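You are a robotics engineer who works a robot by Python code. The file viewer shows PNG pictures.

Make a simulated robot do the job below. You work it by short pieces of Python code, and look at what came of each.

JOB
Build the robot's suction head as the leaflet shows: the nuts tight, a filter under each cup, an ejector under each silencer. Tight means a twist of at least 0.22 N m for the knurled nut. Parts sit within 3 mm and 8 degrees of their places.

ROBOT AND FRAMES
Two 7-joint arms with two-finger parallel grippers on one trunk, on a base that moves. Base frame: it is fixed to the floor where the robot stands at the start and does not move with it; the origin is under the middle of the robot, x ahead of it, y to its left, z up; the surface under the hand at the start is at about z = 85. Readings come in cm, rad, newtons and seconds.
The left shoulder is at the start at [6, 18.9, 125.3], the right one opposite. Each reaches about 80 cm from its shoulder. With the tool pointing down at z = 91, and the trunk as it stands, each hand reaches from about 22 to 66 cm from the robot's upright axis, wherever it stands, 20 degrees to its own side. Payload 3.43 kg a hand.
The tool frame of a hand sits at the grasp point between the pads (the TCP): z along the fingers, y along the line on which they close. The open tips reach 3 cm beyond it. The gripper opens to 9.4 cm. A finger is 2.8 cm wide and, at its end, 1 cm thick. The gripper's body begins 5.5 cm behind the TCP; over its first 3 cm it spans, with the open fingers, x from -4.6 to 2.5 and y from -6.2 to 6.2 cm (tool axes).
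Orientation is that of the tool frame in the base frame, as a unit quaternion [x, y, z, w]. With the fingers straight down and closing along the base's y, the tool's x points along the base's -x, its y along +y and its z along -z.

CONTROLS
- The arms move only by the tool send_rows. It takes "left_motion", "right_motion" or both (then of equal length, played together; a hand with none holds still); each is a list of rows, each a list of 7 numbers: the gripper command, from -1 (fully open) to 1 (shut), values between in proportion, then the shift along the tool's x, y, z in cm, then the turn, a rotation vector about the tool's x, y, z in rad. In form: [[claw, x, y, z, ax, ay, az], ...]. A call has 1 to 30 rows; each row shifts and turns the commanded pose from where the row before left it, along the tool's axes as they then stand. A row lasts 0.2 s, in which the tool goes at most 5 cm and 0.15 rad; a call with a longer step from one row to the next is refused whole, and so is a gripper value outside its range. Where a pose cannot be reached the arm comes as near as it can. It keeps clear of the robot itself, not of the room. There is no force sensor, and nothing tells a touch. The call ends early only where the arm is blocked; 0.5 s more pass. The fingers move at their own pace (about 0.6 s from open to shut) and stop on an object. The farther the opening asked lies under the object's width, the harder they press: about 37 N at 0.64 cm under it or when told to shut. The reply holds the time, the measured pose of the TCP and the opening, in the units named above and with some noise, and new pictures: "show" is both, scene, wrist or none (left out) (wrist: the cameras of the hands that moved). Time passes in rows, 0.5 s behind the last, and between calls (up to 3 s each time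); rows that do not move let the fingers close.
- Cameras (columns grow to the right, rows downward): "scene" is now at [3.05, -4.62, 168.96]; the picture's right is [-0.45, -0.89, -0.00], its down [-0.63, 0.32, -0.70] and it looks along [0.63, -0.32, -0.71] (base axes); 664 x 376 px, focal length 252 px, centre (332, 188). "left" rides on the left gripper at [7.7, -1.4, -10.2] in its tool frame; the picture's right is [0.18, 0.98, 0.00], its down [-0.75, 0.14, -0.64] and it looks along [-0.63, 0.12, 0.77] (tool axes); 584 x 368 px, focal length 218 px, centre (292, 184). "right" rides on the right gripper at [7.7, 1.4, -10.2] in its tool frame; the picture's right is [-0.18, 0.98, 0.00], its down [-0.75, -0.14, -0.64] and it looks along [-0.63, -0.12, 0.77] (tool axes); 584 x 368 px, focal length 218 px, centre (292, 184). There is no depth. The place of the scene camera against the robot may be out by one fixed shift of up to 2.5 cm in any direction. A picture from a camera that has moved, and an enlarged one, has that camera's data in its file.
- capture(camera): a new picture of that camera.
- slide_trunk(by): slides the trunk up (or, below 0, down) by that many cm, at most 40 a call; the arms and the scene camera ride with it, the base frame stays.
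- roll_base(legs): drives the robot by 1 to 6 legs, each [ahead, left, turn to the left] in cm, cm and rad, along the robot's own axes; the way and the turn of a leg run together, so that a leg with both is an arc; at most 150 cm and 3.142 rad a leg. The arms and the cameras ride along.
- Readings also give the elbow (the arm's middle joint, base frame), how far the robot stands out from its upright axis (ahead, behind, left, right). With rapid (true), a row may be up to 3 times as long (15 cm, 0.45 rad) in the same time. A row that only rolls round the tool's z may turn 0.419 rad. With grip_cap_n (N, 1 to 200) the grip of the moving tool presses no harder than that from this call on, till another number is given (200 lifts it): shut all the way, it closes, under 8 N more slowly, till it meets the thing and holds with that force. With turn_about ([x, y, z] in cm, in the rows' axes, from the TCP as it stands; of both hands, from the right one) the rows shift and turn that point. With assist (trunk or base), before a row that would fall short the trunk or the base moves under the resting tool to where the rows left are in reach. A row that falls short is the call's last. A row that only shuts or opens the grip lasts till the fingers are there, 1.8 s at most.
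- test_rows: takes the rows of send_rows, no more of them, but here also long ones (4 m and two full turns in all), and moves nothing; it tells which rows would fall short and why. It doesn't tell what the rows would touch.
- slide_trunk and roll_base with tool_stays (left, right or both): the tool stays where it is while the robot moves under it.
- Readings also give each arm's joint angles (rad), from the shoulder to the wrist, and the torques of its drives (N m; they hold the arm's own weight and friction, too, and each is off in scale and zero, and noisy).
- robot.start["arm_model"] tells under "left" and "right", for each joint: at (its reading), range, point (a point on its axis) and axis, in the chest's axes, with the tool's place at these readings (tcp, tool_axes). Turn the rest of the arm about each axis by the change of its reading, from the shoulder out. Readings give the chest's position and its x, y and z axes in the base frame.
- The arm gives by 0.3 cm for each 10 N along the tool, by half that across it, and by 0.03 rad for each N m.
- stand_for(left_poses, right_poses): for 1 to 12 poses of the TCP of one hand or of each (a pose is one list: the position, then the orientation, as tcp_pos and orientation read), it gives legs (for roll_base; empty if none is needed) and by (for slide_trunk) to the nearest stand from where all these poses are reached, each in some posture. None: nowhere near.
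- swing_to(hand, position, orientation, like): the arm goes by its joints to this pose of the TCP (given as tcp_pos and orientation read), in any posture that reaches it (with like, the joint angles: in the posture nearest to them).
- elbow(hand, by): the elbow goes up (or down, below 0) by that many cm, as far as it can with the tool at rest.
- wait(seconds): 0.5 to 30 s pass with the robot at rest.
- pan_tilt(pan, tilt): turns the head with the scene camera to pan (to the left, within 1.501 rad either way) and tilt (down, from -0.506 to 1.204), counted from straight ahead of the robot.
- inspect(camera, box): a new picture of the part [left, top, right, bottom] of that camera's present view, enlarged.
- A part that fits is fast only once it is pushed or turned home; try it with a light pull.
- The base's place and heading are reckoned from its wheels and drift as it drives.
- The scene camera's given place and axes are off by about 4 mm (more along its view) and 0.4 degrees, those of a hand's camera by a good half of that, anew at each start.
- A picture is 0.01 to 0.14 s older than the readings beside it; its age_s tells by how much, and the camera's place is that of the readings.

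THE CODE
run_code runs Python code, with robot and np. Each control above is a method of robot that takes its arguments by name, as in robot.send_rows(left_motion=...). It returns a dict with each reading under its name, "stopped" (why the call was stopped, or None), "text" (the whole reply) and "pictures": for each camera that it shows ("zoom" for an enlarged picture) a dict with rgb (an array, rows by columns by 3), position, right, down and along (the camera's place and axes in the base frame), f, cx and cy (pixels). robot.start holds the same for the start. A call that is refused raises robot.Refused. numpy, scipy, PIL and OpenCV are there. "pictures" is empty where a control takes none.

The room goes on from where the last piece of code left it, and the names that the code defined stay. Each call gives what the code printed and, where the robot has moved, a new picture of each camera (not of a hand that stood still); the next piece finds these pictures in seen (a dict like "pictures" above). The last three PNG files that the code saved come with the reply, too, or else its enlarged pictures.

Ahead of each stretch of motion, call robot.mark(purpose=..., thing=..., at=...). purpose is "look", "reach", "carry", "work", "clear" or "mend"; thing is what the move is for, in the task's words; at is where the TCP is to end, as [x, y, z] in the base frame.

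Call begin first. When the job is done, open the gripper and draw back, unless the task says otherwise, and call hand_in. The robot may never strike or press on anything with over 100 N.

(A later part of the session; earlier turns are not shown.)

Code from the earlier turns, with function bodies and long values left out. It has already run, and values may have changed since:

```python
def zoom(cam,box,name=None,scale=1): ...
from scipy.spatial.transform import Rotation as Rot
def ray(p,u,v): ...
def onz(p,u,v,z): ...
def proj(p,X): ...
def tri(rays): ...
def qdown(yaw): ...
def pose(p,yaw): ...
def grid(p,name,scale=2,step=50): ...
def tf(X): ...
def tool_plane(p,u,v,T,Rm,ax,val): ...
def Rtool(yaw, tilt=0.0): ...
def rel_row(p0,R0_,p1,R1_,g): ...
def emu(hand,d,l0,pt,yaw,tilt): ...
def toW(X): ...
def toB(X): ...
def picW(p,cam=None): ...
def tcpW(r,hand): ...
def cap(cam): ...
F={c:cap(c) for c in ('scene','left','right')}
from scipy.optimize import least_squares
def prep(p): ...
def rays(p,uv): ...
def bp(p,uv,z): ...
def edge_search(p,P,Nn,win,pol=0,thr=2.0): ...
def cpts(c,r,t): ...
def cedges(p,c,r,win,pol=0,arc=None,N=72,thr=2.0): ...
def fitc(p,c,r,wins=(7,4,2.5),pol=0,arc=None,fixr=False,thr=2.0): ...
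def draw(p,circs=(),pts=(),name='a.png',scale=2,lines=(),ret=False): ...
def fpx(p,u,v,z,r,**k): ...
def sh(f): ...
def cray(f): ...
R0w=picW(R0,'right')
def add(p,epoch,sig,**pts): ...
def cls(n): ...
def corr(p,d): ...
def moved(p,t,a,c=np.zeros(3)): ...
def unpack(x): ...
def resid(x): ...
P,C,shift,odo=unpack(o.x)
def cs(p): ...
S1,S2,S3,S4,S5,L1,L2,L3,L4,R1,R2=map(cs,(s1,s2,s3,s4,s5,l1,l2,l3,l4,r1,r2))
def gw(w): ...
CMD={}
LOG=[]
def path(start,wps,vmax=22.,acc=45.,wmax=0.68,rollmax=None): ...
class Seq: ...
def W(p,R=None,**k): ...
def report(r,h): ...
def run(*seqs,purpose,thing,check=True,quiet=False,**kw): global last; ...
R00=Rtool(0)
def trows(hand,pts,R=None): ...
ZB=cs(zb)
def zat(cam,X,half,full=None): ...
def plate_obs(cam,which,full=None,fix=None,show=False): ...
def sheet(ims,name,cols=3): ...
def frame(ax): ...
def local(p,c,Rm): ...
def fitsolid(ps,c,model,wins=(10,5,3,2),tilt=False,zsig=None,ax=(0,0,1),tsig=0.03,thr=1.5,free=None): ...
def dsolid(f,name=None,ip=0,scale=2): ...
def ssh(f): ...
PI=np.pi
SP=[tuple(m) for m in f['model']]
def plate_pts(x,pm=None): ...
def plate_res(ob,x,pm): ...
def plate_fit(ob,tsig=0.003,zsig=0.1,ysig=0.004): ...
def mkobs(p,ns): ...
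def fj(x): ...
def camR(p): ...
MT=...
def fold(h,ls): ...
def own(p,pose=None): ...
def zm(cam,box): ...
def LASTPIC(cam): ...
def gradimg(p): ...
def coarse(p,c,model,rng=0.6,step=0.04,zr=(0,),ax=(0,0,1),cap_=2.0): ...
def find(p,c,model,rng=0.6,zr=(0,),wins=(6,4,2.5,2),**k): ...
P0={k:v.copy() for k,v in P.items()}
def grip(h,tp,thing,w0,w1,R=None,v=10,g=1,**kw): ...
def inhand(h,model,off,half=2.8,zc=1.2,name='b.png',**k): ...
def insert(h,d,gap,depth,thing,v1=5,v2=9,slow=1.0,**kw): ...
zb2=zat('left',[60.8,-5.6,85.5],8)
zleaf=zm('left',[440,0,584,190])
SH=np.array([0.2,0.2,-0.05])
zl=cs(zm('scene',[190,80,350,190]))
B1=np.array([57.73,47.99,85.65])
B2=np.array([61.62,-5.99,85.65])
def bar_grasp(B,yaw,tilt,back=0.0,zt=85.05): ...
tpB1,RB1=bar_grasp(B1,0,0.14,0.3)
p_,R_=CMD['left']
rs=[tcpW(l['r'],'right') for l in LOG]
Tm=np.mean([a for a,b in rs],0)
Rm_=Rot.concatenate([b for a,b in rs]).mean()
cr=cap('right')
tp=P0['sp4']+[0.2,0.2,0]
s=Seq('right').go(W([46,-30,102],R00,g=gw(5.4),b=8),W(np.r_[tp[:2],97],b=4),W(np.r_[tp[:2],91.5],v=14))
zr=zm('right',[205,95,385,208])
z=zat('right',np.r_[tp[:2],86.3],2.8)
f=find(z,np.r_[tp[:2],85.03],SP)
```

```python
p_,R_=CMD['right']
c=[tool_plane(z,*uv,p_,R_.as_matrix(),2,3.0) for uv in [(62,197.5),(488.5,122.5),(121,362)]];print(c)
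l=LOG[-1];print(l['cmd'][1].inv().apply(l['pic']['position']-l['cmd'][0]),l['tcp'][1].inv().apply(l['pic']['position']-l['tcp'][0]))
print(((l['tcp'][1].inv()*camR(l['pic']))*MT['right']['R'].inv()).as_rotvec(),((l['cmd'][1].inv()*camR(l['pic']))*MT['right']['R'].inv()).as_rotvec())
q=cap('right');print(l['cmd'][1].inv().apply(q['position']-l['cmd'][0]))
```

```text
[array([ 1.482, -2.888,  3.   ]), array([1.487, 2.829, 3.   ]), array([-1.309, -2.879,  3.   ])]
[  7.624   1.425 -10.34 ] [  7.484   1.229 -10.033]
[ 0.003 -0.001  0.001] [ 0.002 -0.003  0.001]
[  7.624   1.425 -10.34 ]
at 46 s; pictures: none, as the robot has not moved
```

```python
MT['right']['p']=np.array([7.55,1.37,-10.05])
CMD['right']=(CMD['right'][0]+[-0.02,0.14,0.25],CMD['right'][1])
z=own(z);f=find(z,np.r_[tp[:2],85.03],SP);print(ssh(f))
grip('right',[f['c'][0],f['c'][1],88.5],'spacer',2.8,3.5)
p_,R_=CMD['right']
s=Seq('right').go(W([p_[0]-0.3,p_[1],97],b=5),W([43,-14,103.6],b=6),W(np.r_[P['stBR'][:2],103.2]))
r=run(s,purpose='carry',thing='spacer')
ob=plate_obs('right',['stBL','stFR','poR','poL'],show='a.png');pts,x=plate_fit(ob)
f=inhand('right',SP,[0,0,3.46]);print(pts['stBR']-f['c'])
```

```text
[ 52.23  -25.36   85.078] axis [ 0. -0.  1.] 59/60:0.35 60/60:0.22 28/28:0.17 10/19:1.07 sc0.97
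right t=47.6 stopped: None tcp [ 52.141 -25.546  88.49 ] err [-0.09  -0.186 -0.01 ] roterr [-0.003  0.003 -0.001] w 3.07 q [ 0.143  1.026  0.518  1.052 -0.003  0.545 -0.141] tq [  0.79 -15.35  -9.63  -3.55   0.05   0.02   0.07] chest z 125.26
right t=50.0 stopped: None tcp [ 38.115  -6.85  103.15 ] err [-0.027 -0.093 -0.05 ] roterr [-0.004 -0.001 -0.001] w 3.07 q [-0.356  0.269  0.702  1.73  -0.003  0.436  0.36 ] tq [ 0.81 -9.81 -8.56 -3.39  0.04  0.06  0.  ] chest z 125.28
stBL 40 [38.304  1.476 98.26 ] r=0.614 rms=0.16 n=72 | [38.302  1.476 98.26 ] r=0.810 rms=0.19 n=72
stFR 23 [30.6   -6.604 98.26 ] r=0.616 rms=0.19 n=46 | [30.6   -6.605 98.26 ] r=0.812 rms=0.15 n=43
poR 39 [ 34.404 -14.46   93.86 ] r=0.976 rms=0.22 n=66 | [ 34.406 -14.459  93.86 ] r=1.258 rms=0.15 n=72
poL 40 [34.459  9.364 93.86 ] r=0.977 rms=0.11 n=72 | [34.456  9.358 93.86 ] r=1.264 rms=0.11 n=61
plate [34.41  -2.596 98.435] [-1.717  1.907  3.197] mrad rms 0.51
held [ 38.177  -6.748 100.002] axis [-0. -0.  1.] 48/54:0.62 60/60:0.45 19/25:0.48 12/18:0.71 sc0.86 tool [-0.035  0.01   3.198]
[ 0.026  0.145 -1.587]
at 50 s; pictures: scene, right, a.png, b.png
```

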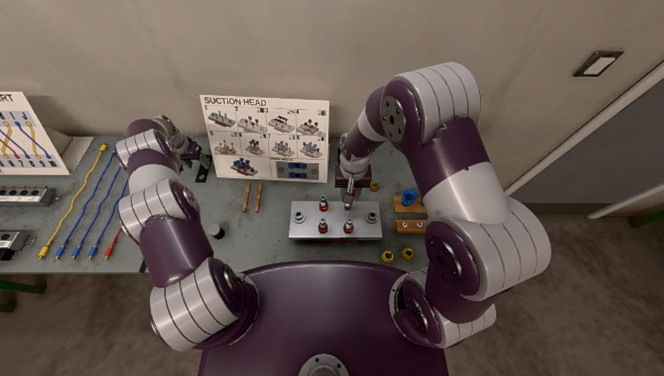

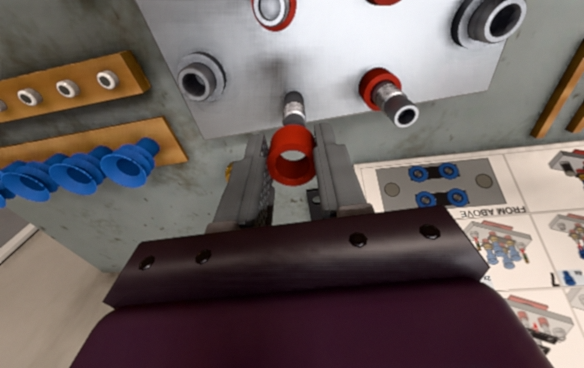

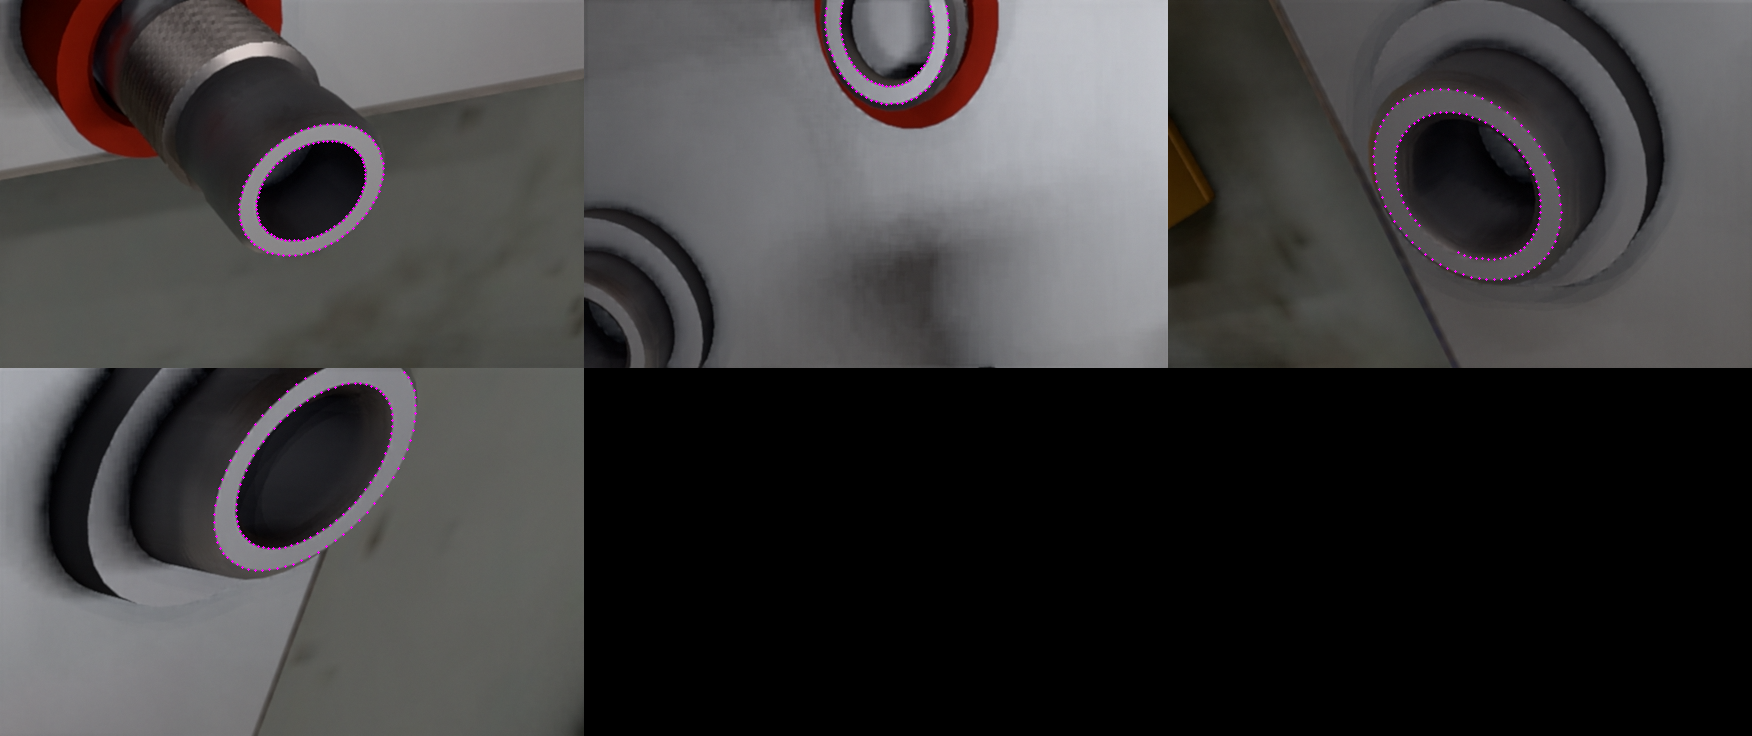

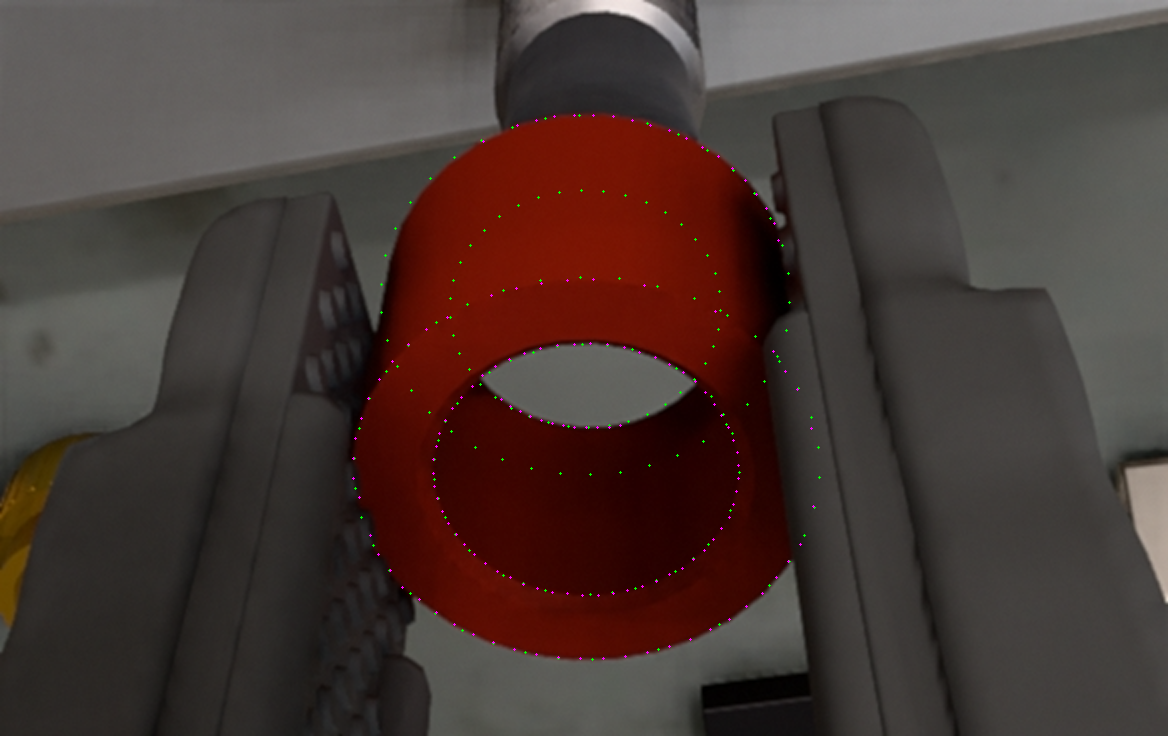

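```python
f2=fitsolid(f['ps'],f['c'],SP,tilt=True,wins=(6,4,3,2));print(ssh(f2))
d=pts['stBR']-(f['c']+f2['c'])/2;print(d)
r=insert('right',d,1.55,9.0,'spacer')
p_,R_=CMD['right'];zh=zat('right',p_+R_.apply([0,0,2.0]),3.0)
f=fitsolid(zh,p_+R_.apply([-0.03,0,3.2]),[SP[0],SP[2]]);print(ssh(f),R_.inv().apply(f['c']-p_));dsolid(f,'b.png')
```

```text
[38.208 -6.717 99.977] axis [-0.006 -0.018  1.   ] 50/54:0.56 60/60:0.38 26/27:0.33 19/19:0.21
[ 0.01   0.129 -1.574]
right t=51.7 stopped: None tcp [38.096 -6.735 94.24 ] err [-0.057 -0.107  0.04 ] roterr [-0.003  0.001 -0.003] w 3.07 q [-0.36   0.511  0.787  1.59  -0.005  0.251  0.365] tq [  0.32 -11.97  -8.08  -2.26  -0.06  -0.14   0.02] chest z 125.28
[38.198 -6.606 90.981] axis [-0. -0.  1.] 32/42:0.71 26/28:0.56 [-0.045  0.022  3.219]
at 52 s; pictures: scene, right, b.png
```

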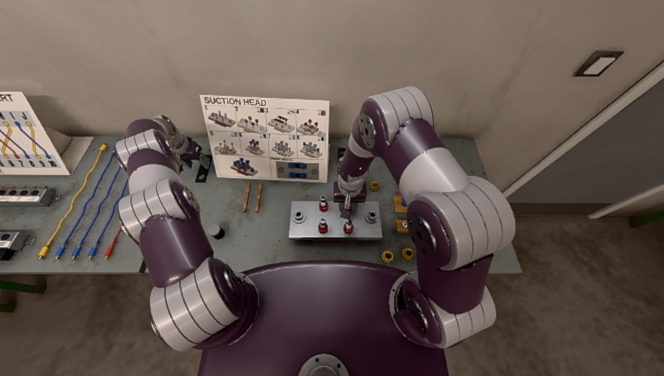

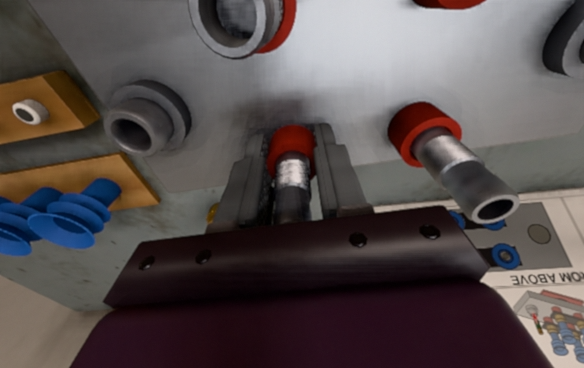

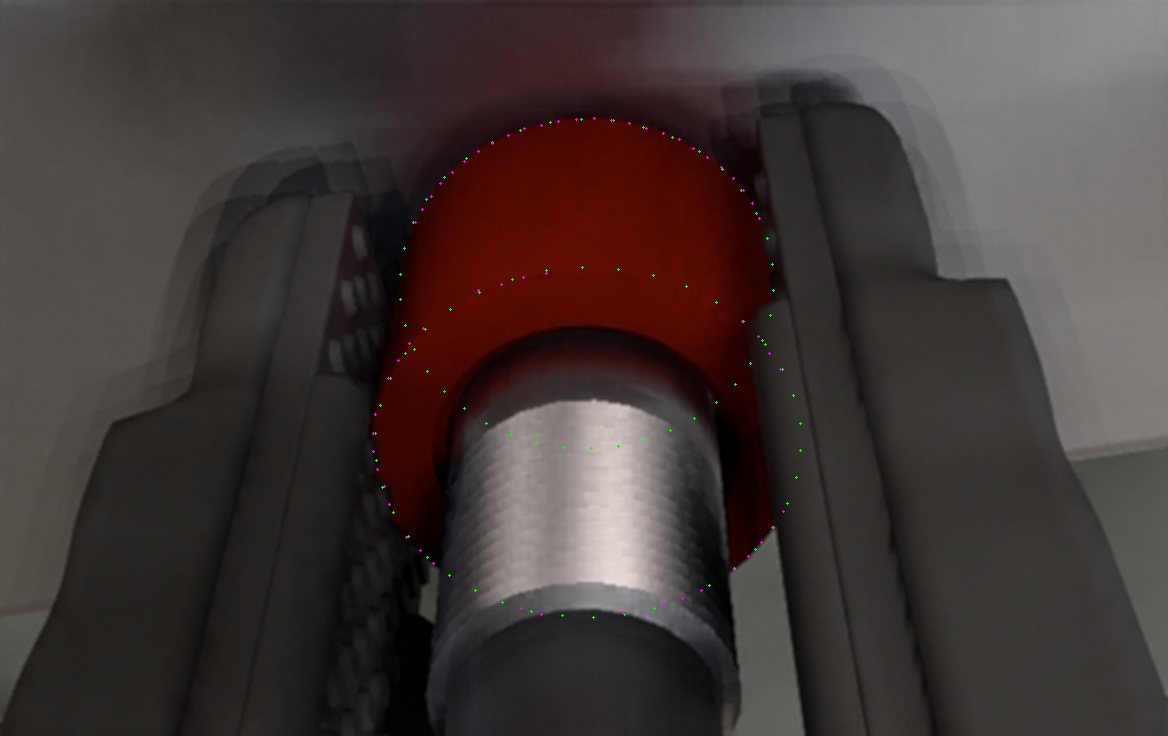

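```python
CMD['right']=(CMD['right'][0]+[-0.06,-0.12,0],Rot.from_rotvec([-0.002,0,-0.0015])*CMD['right'][1]);MT['right']['p']=np.array([7.5,1.36,-9.93])
run(Seq('right').hold(1,g=gw(5.4)),purpose='clear',thing='spacer',quiet=True)
p_,R_=CMD['right']
for tilt in [0.08,0.1,0.12,0.14]:
    tpB2,RB2=bar_grasp(B2,-0.018,tilt,0.3)
    s=Seq('right').go(W([p_[0],p_[1],103],b=2.2),W([52,-7.5,101],RB2,b=6),W(tpB2+[-0.9,-0.4,4],RB2));n=len(s.rows)
    s.go(W(tpB2+[0.5,0,0]));print(tilt,s.test())
```

```text
0.08 (15, 'every row is in reach')
0.1 (15, 'every row is in reach')
0.12 (15, 'every row is in reach')
0.14 (15, 'every row is in reach')
at 52 s; pictures: scene, right
```

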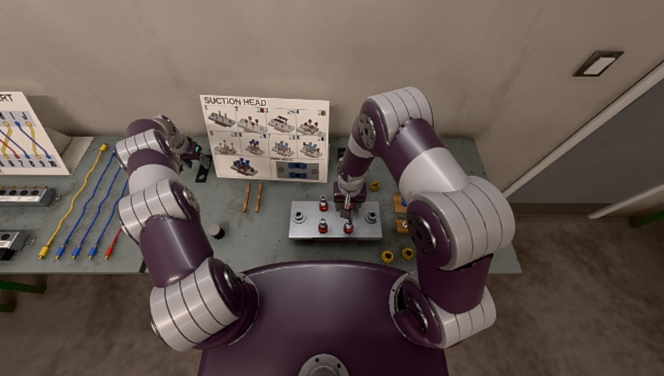

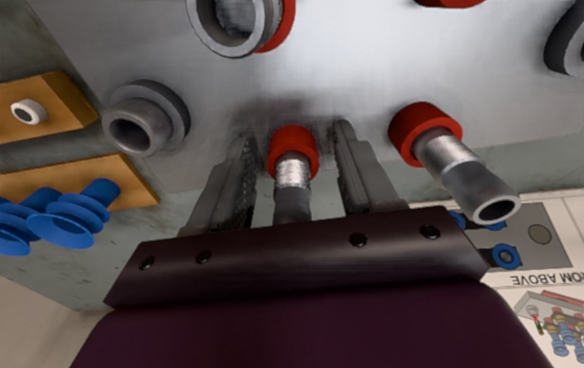

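```python
zz=cs(zm('scene',[300,150,410,230]));p_,R_=CMD['right']
def boxl(x0,x1,y,z0,z1):
    L=[];c=lambda x,y_,z_:p_+R_.apply([x,y_,z_])-SH
    for z_ in(z0,z1):
        L+=[(c(x0,-y,z_),c(x0,y,z_)),(c(x1,-y,z_),c(x1,y,z_)),(c(x0,y,z_),c(x1,y,z_)),(c(x0,-y,z_),c(x1,-y,z_))]
    return L
draw(zz,circs=[(p_+[0,0,13.5]-SH,4.6),(p_+[0,0,20.5]-SH,5)],lines=boxl(-2.5,2.5,5,-5.5,-11.5),name='a.png')
zz=cs(zm('scene',[150,110,260,190]));grid(zz,'b.png')
```

```text
at 52 s; pictures: a.png, b.png
```

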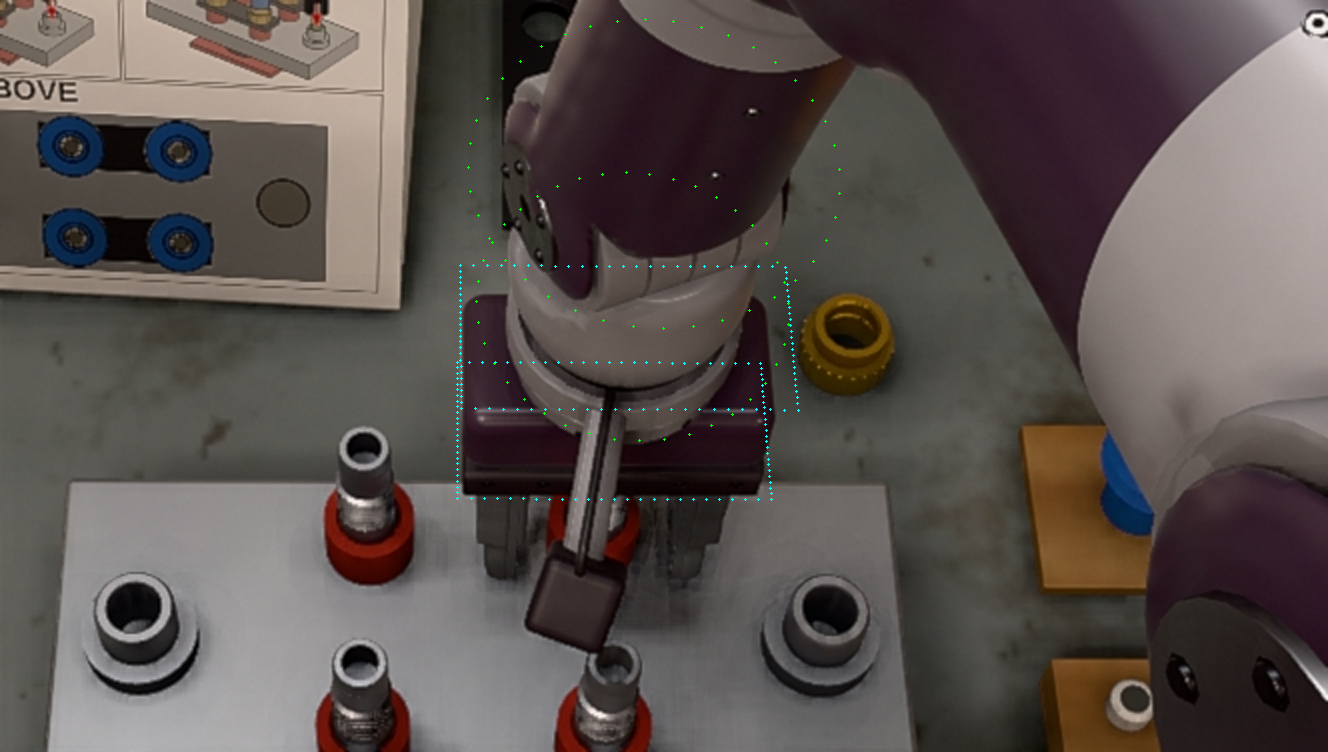

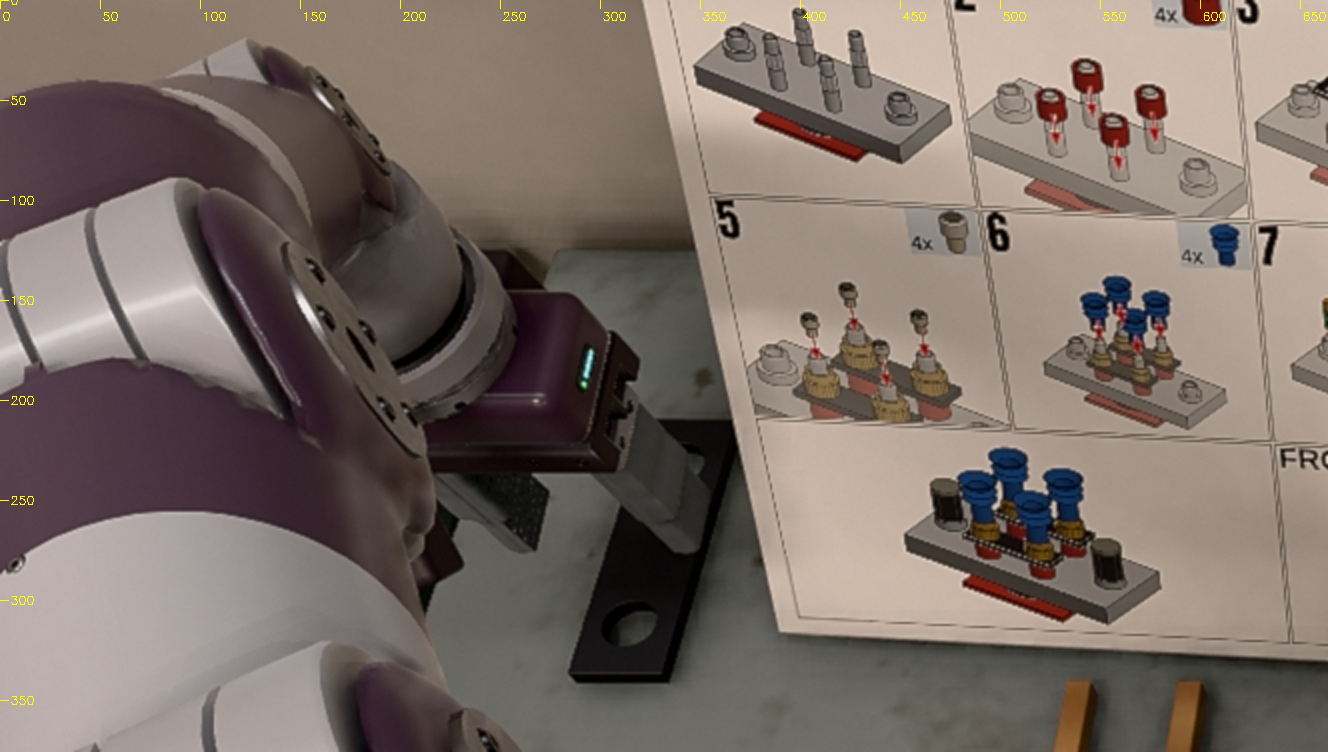

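```python
tpB2,RB2=bar_grasp(B2,-0.018,0.1,0.2);p_,R_=CMD['right']
s=Seq('right').go(W([p_[0],p_[1],103],b=2.2),W([52,-7.5,101],RB2,b=6),W(tpB2+[-0.7,-0.3,3.5],RB2))
r=run(s,purpose='reach',thing='tie bar')
def linefit_edges(p,a,b,win,N=30):
    t=np.linspace(0,1,N)[:,None];Pp=proj(p,a+(b-a)*t);d=Pp[-1]-Pp[0];d/=np.linalg.norm(d)
    E,ok,m=edge_search(p,Pp,np.tile([d[1],-d[0]],(N,1)),win,thr=1.2);return E[ok]
BAR=dict(L=6.32,Wd=1.85,T=0.6,r=1.05)
def barfit(ps,c,yaw,wins=(14,8,4,2.5),tsig=0.01,zsig=0.15,free=False,held=False):
    """c: centre of top face; yaw: direction of long axis (pointing away from camera). fits silhouettes of holes and ends"""
    x=np.r_[0,0,0,0,0,0,BAR['L'],BAR['Wd'],BAR['T'],BAR['r']];x0=x.copy();c=np.array(c,float)
    def st(x): return c+x[:3],(Rot.from_euler('z',yaw)*Rot.from_rotvec(x[3:6])).as_matrix()
    def feats(q,x):
        L,Wd,T,r=x[6:];o=q['position'];out=[]
        for hx in(-4,4):
            a=np.arctan2(o[1],o[0]-hx);dist=np.hypot(o[1],o[0]-hx);sh_=dist/o[2]*T/(2*r);half=max(np.arccos(min(sh_,0.95))-0.15,0.3)
            out+=[('c',hx,0,(a-half,a+half)),('c',hx,1,(a+PI-half,a+PI+half))]
        out.append(('lx',-1,int(o[0]<-L),(-0.85*Wd,0.85*Wd)));out.append(('lx',1,0,(-0.7*Wd,0.7*Wd)))
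        for sg in(-1,1): out.append(('ly',sg,int(o[1]*sg>Wd),(-0.95*L,-2.2 if held else 0.9*L)))
        return out
    for win in wins:
        cc,Rm=st(x);EE=[];L,Wd,T,r=x[6:]
        for ip,p in enumerate(ps):
            q=local(p,cc,Rm)
            for k,v,bot,arc in feats(q,x):
                zz=-T*bot
                if k=='c': E=cedges(q,[v,0,zz],r,win,pol=-1,arc=arc,N=30,thr=1.2)
                elif k=='lx': E=linefit_edges(q,np.array([v*L,arc[0],zz]),np.array([v*L,arc[1],zz]),win,20)
                else: E=linefit_edges(q,np.array([arc[0],v*Wd,zz]),np.array([arc[1],v*Wd,zz]),win,30)
                if len(E): EE.append((ip,k,v,bot,E))
        def f(x,pri=True):
            cc,Rm=st(x);Q=[local(p,cc,Rm) for p in ps];L,Wd,T,r=x[6:];out=[]
            for ip,k,v,bot,E in EE:
                X=bp(Q[ip],E,-T*bot);sc=Q[ip]['f']/np.linalg.norm(Q[ip]['position'])
                out.append(sc*(np.hypot(X[:,0]-v,X[:,1])-r if k=='c' else X[:,0]-v*L if k=='lx' else X[:,1]-v*Wd))
            if not pri: return out
            return np.concatenate(out+[x[3:5]/tsig,[x[2]/zsig],(x[6:]-x0[6:])/(0.2 if free else 0.001)])
        nres=len(f(x))-7
        def loss(zz):
            rho=np.stack([np.log1p(zz),1/(1+zz),-1/(1+zz)**2]);rho[0,nres:]=zz[nres:];rho[1,nres:]=1;rho[2,nres:]=0;return rho
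        x=least_squares(f,x,loss=loss,f_scale=max(0.5,win/5),x_scale=np.r_[1,1,1,.1,.1,.1,1,1,1,1]).x
    cc,Rm=st(x);res=f(x,False);L,Wd,T,r=x[6:];ims=[]
    for ip,p in enumerate(ps):
        q=local(p,cc,Rm);cr=[np.array([a*L,b*Wd,0]) for a,b in((-1,-1),(1,-1),(1,1),(-1,1))]
        ims.append(draw(q,[([hx,0,zz],r) for hx in(-4,4) for zz in(0,-T)],pts=[e[4][abs(rr)<1.2] for e,rr in zip(EE,res) if e[0]==ip],lines=[(cr[i],cr[(i+1)%4]) for i in range(4)],ret=True,scale=2 if len(ps)==1 else 1))
    sheet(ims,'b.png')
    print('bar',cc,'long axis',Rm[:,0],'normal',Rm[:,2],'dims',x[6:],' '.join('%d/%d:%.2f'%((abs(r_)<1.2).sum(),len(r_),np.median(abs(r_))) for r_ in res))
    return dict(c=cc,Rm=Rm,dims=x[6:],yaw=np.arctan2(Rm[1,0],Rm[0,0]))
zb=zm('right',[165,25,425,190])
fb=barfit([zb],B2,-0.018,free=True)
```

```text
right t=55.0 stopped: None tcp [60.465 -6.312 91.69 ] err [ 0.044 -0.031 -0.035] roterr [-0.     0.006 -0.001] w 5.35 q [-0.234  1.246  0.29   0.749 -0.035  0.763  0.278] tq [  0.36 -17.91 -10.63  -4.85  -0.02  -0.15   0.04] chest z 125.34
bar [61.71  -5.964 85.62 ] long axis [ 1.    -0.015  0.003] normal [-0.003 -0.002  1.   ] dims [6.449 1.909 0.605 1.043] 2/20:2.39 30/30:0.22 27/30:0.32 30/30:0.30 20/20:0.05 15/15:0.13 30/30:0.18 23/29:0.27
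at 55 s; pictures: scene, right, b.png
```

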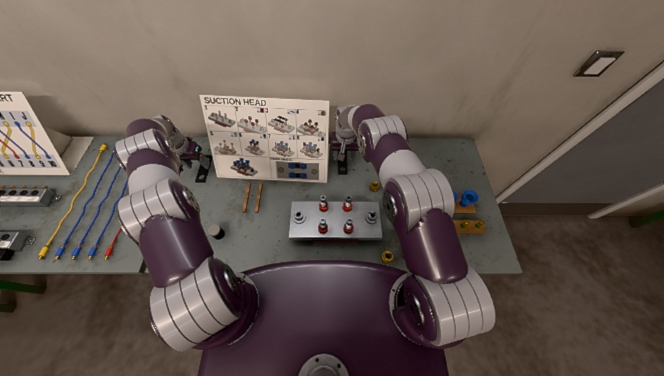

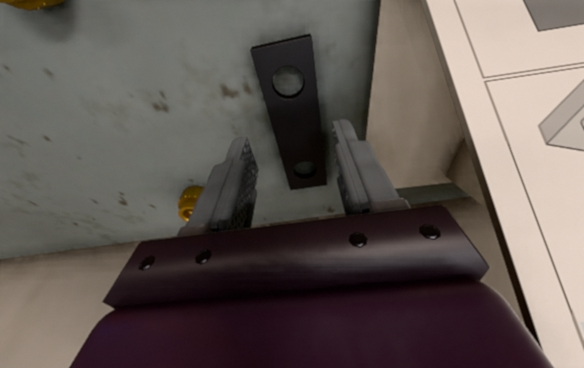

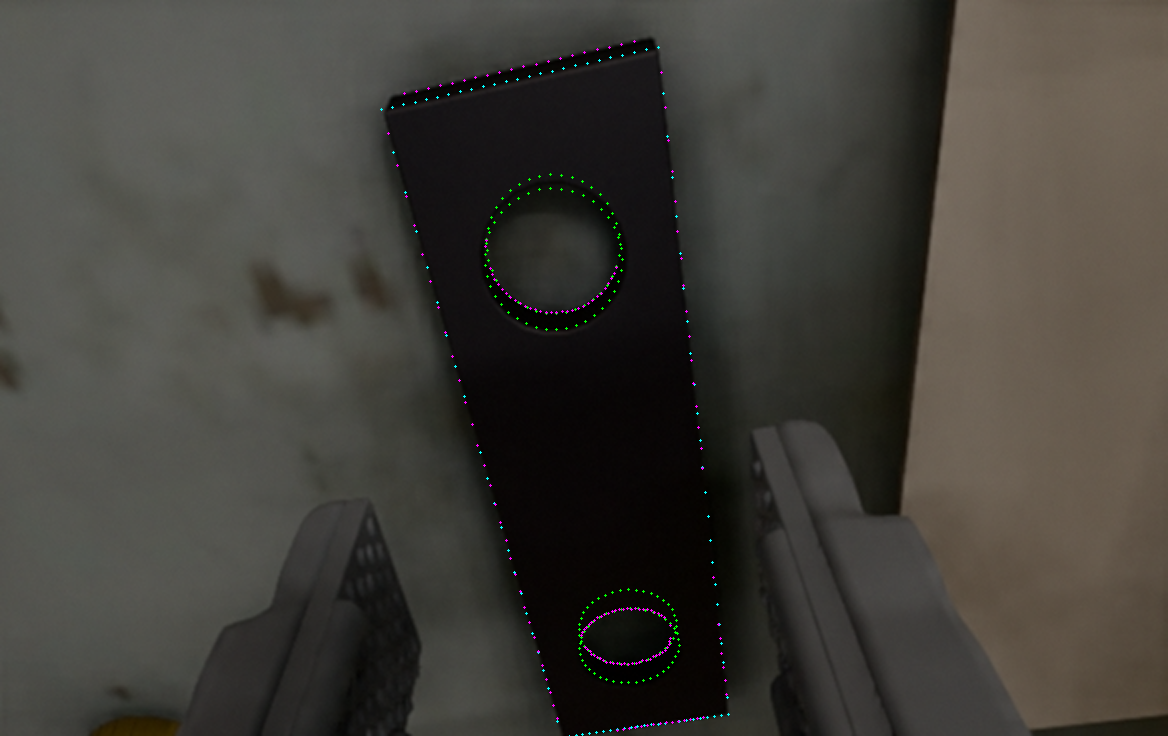

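```python
BAR.update(L=6.42,Wd=1.9,r=1.05)
tpB2,RB2=bar_grasp(fb['c'],fb['yaw'],0.1,0.2,zt=85.02)
grip('right',tpB2,'tie bar',3.3,4.1,R=RB2,v=8)
p_,R_=CMD['right'];offB=R_.inv().apply(fb['c']-p_);print(offB)
Rp=Rtool(PI/2-0.002,0.1);mid=(P['stBL']+P['stBR'])/2;hov=np.r_[mid[:2],100.4]-Rp.apply(offB)
s=Seq('right').go(W(p_+[-1.0,-0.7,5],b=3,v=14),W([50,-7.5,102.5],Rtool(0.1,0.1),b=4),W(hov+[0,0,0.6],Rp,b=0.3),W(hov,Rp))
print(s.test())
r=run(s,purpose='carry',thing='tie bar')
```

```text
right t=57.2 stopped: None tcp [61.206 -5.886 88.14 ] err [-0.004  0.07  -0.055] roterr [ 0.001 -0.     0.002] w 3.68 q [-0.236  1.428  0.211  0.611 -0.031  0.791  0.267] tq [ -0.08 -16.95 -10.24  -4.44  -0.01  -0.08   0.06] chest z 125.34
[-0.24   0.     2.612]
(18, 'every row is in reach')
right t=61.3 stopped: None tcp [ 38.17   -3.401 102.9  ] err [ 0.021 -0.144 -0.075] roterr [ 0.002 -0.003  0.   ] w 3.68 q [-0.394  0.255  0.764  1.66   0.223  0.428 -1.375] tq [  0.23 -10.77  -8.91  -3.04   0.05  -0.06   0.09] chest z 125.34
at 61 s; pictures: scene, right
```

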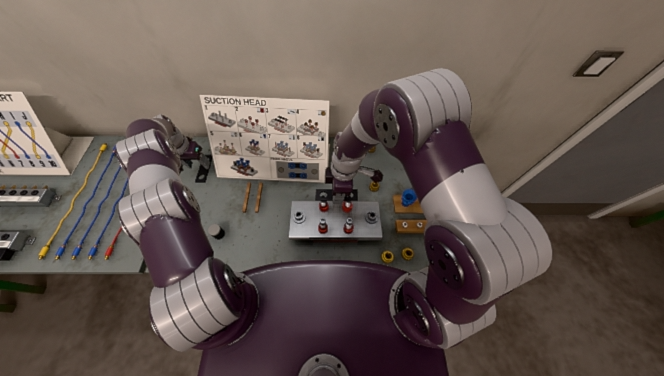

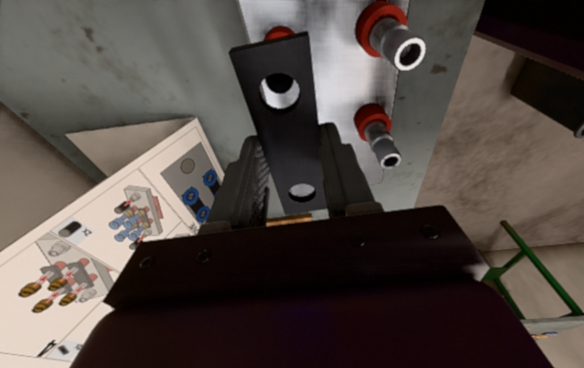

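```python
ob=plate_obs('right',['stFR','stFL'],show='a.png');pts,x=plate_fit(ob)
p_,R_=CMD['right'];zb=zm('right',[140,25,450,222])
fb=barfit([zb],p_+R_.apply(offB),PI/2,held=True,tsig=0.05,zsig=0.3)
mid=(pts['stBL']+pts['stBR'])/2;print(mid-fb['c'],fb['yaw']-PI/2-x[3])
```

```text
stFR 40 [30.585 -6.733 98.26 ] r=0.609 rms=0.13 n=72 | [30.584 -6.731 98.26 ] r=0.808 rms=0.19 n=72
stFL 40 [30.605  1.306 98.26 ] r=0.603 rms=0.20 n=72 | [30.605  1.301 98.26 ] r=0.805 rms=0.21 n=72
plate [34.447 -2.783 98.376] [ 0.137 -6.114  0.289] mrad rms 0.23
bar [ 38.139  -2.886 100.526] long axis [0.001 1.    0.005] normal [-0.004 -0.005  1.   ] dims [6.42 1.9  0.6  1.05] 8/16:1.18 30/30:0.61 30/30:0.35 29/30:0.30 20/20:0.14 14/15:0.20 30/30:0.13 30/30:0.09
[ 0.108  0.104 -2.151] -0.0011619123815065492
at 61 s; pictures: a.png, b.png
```

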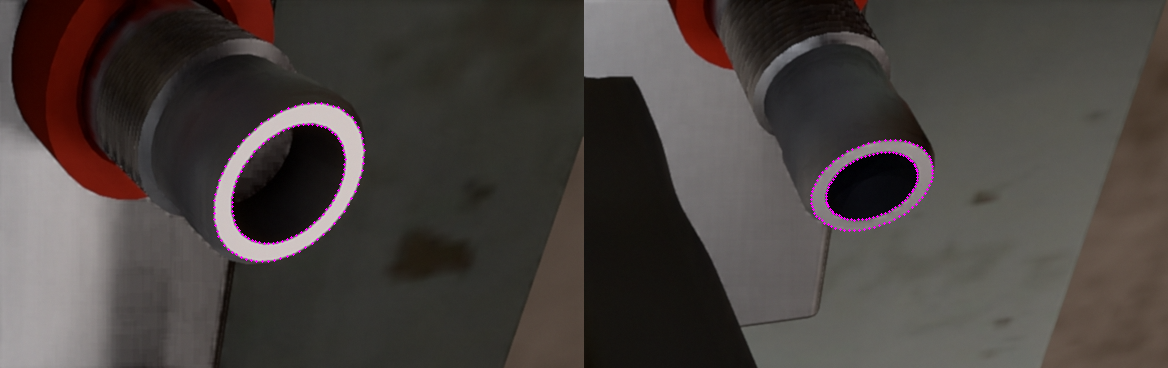

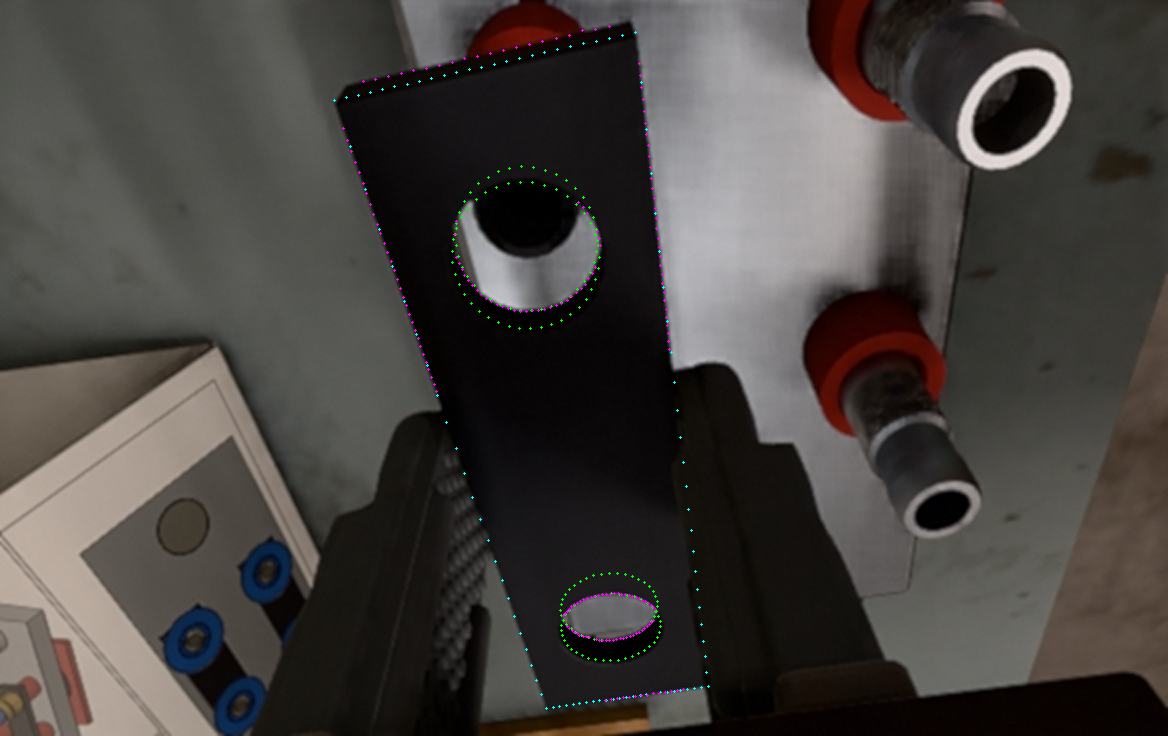

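```python
ff=fitc(zb,pts['stBR'],0.6,pol=1,arc=(PI/2-1.0,PI/2+1.0),fixr=True,wins=(8,4,2));print(sh(ff),pts['stBR'])
d=mid-fb['c'];d[:2]+=0.5*(ff['c']-pts['stBR'])[:2] if np.linalg.norm(ff['c']-pts['stBR'])<0.15 else 0;print(d)
r=insert('right',d,1.55,6.55,'tie bar',v1=4,v2=6)
zb=zm('right',[140,25,450,222]);grid(zb,'a.png')
```

```text
[38.193 -6.614 98.399] r=0.600 rms=0.41 n=58 [38.247 -6.782 98.399]
[ 0.108  0.104 -2.151]
right t=63.0 stopped: None tcp [38.374 -3.055 96.41 ] err [ 0.117  0.098 -0.015] roterr [ 0.002 -0.003  0.   ] w 3.68 q [-0.398  0.419  0.848  1.541  0.314  0.302 -1.47 ] tq [  0.49 -11.4   -8.3   -3.07  -0.01  -0.08   0.15] chest z 125.34
at 63 s; pictures: scene, right, a.png
```

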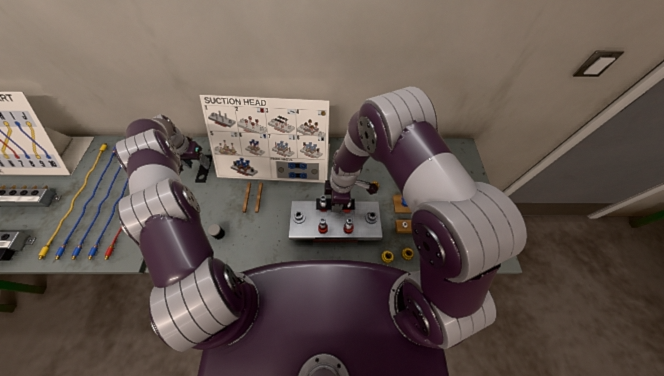

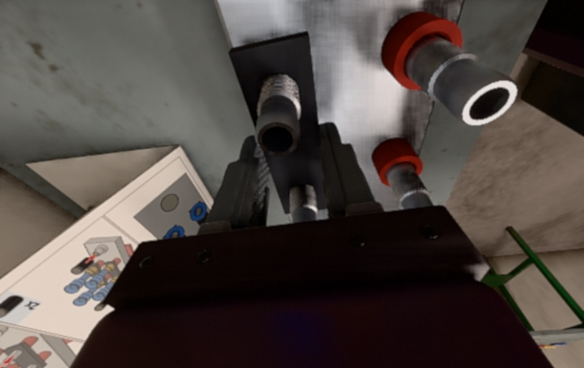

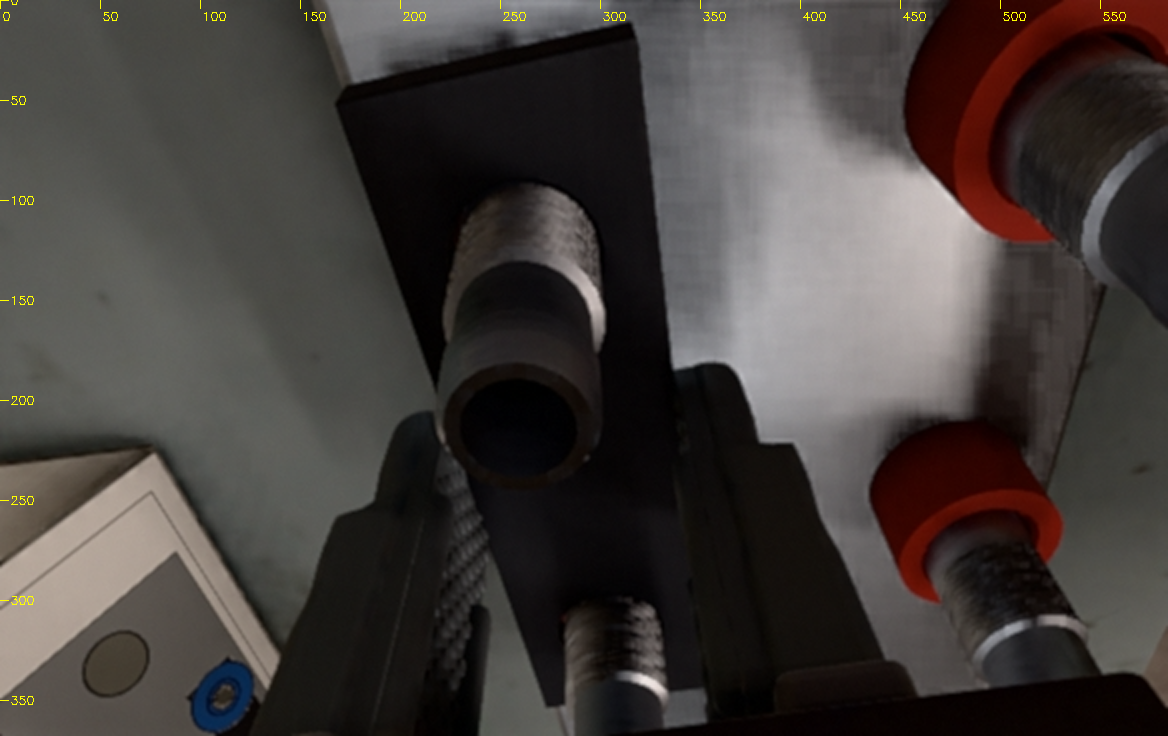

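```python
run(Seq('right').hold(1,g=gw(5.4)),purpose='clear',thing='tie bar',quiet=True)
zb=zm('right',[140,25,450,222]);grid(zb,'a.png')
p_,R_=CMD['right'];tp=P0['nut2']+[0.22,0.2,0]
s=Seq('right').go(W([p_[0],p_[1],103],b=2.2),W([47.5,-16,101.5],Rtool(2.3),b=5),W(np.r_[tp[:2],96],Rtool(2.5),b=3),W(np.r_[tp[:2],92],v=14))
r=run(s,purpose='reach',thing='knurled nut')
zb=zm('left',[165,25,425,190]);fb=barfit([zb],B1,-0.003)
```

```text
right t=66.7 stopped: None tcp [ 49.22  -17.362  91.99 ] err [ 0.079  0.088 -0.01 ] roterr [ 0.002  0.    -0.004] w 5.36 q [-0.028  0.778  0.688  1.187  0.009  0.487 -2.477] tq [ -0.14 -13.8   -8.87  -3.39  -0.09  -0.09   0.08] chest z 125.28
bar [57.8   48.119 85.895] long axis [ 1.     0.    -0.002] normal [ 0.002 -0.004  1.   ] dims [6.42 1.9  0.6  1.05] 29/29:0.20 30/30:0.13 30/30:0.12 30/30:0.17 20/20:0.03 20/20:0.11 30/30:0.21 30/30:0.11
at 67 s; pictures: scene, right, a.png, b.png
```

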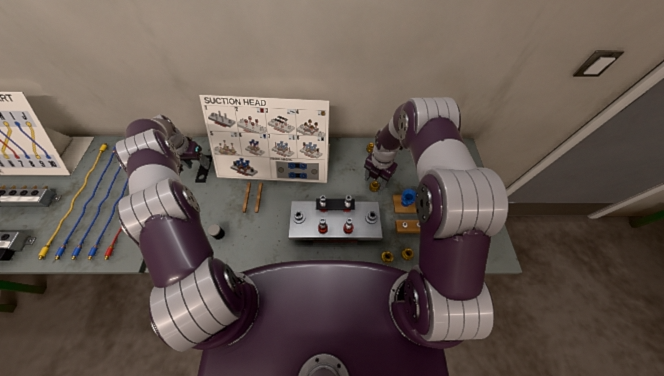

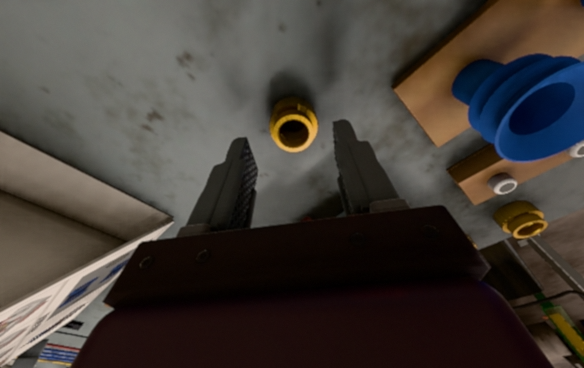

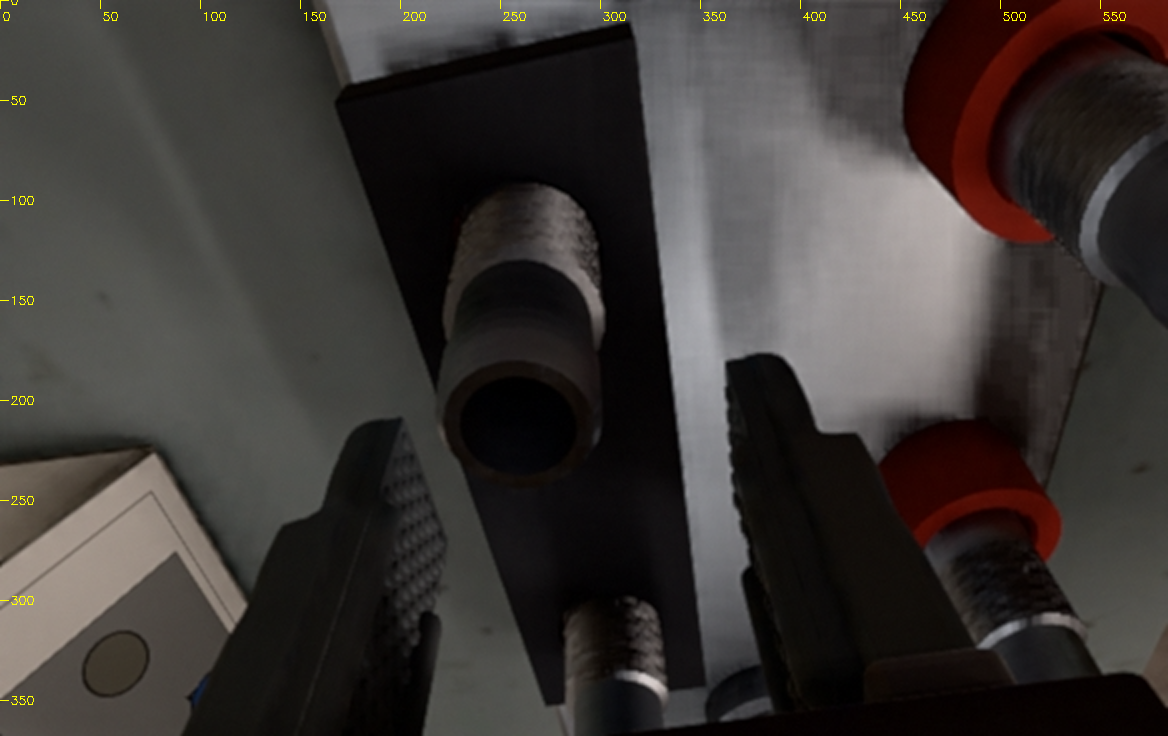

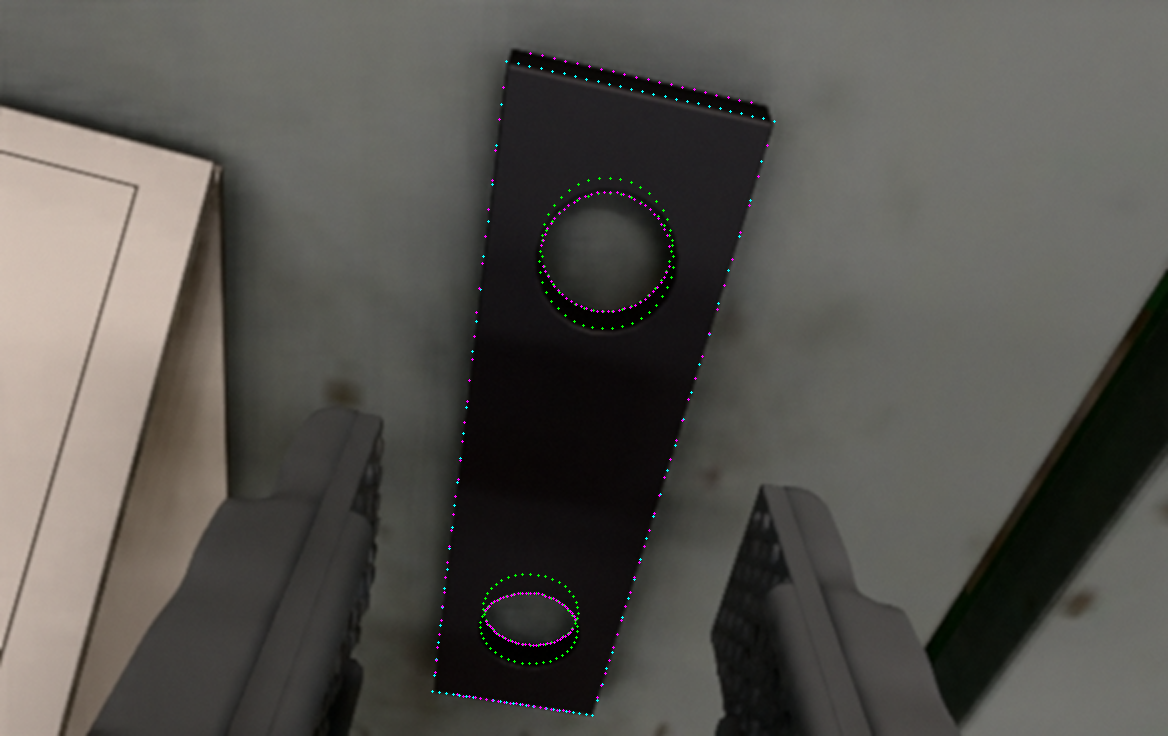

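```python
rs=[tcpW(l['r'],'left') for l in LOG[-11:]];print(np.mean([a for a,b in rs],0)-CMD['left'][0],(Rot.concatenate([b for a,b in rs]).mean()*CMD['left'][1].inv()).as_rotvec())
tpB1,RB1=bar_grasp(fb['c'],fb['yaw'],0.14,0.3,zt=85.2)
grip('left',tpB1,'tie bar',3.3,4.1,R=RB1,v=8)
p_,R_=CMD['left'];offB=R_.inv().apply(fb['c']-p_);print(offB)
Rp=Rtool(-PI/2-0.002,0.14);mid=(P['stFL']+P['stFR'])/2;hov=np.r_[mid[:2],100.4]-Rp.apply(offB)
s=Seq('left').go(W(p_+[-1.3,0.5,5],b=3,v=14),W([44,44,101],Rtool(-0.15,0.14),b=8),W([31.5,10,104.2],Rtool(-1.4,0.14),b=6),W(hov,Rp))
print(s.test())
r=run(s,purpose='carry',thing='tie bar')
ob=plate_obs('left',['stBR','stBL'],show='a.png');pts,x=plate_fit(ob)
p_,R_=CMD['left'];zb=zm('left',[140,25,450,222])
fb=barfit([zb],p_+R_.apply(offB),-PI/2,held=True,tsig=0.05,zsig=0.3)
mid=(pts['stFL']+pts['stFR'])/2;print(mid-fb['c'],fb['yaw']+PI/2-x[3])
```

```text
[ 0.01   0.226 -0.198] [-0.004  0.001  0.002]
left t=69.4 stopped: None tcp [56.991 48.141 88.51 ] err [-0.091  0.023  0.094] roterr [-0.003 -0.002 -0.001] w 3.7 q [ 0.546  1.583  0.042  0.527  0.098  0.871 -0.606] tq [  0.07 -14.58  -8.45  -7.39   0.08  -0.09   0.14] chest z 125.27
[-0.36   0.     2.596]
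(19, 'every row is in reach')
left t=74.2 stopped: None tcp [ 30.652  -1.925 103.07 ] err [0.1   0.098 0.149] roterr [ 0.001  0.004 -0.001] w 3.7 q [-0.635  0.206  0.744  1.857  0.436  0.276 -1.356] tq [-0.06 -7.71 -6.35 -3.16 -0.05 -0.09  0.13] chest z 125.83
stBR 29 [38.231 -6.568 98.26 ] r=0.597 rms=0.21 n=52 | [38.227 -6.567 98.26 ] r=0.796 rms=0.24 n=33
stBL 40 [38.229  1.385 98.26 ] r=0.607 rms=0.18 n=72 | [38.226  1.385 98.26 ] r=0.796 rms=0.23 n=72
plate [34.445 -2.631 98.233] [3.679 5.612 0.09 ] mrad rms 0.41
bar [ 30.538  -2.754 100.385] long axis [-0.001 -1.     0.005] normal [-0.001  0.005  1.   ] dims [6.42 1.9  0.6  1.05] 19/26:1.05 30/30:0.44 30/30:0.25 30/30:0.22 20/20:0.20 18/20:0.54 27/29:0.29 30/30:0.13
[ 0.107  0.109 -2.152] -0.005085667356461863
at 74 s; pictures: scene, left, a.png, b.png
```

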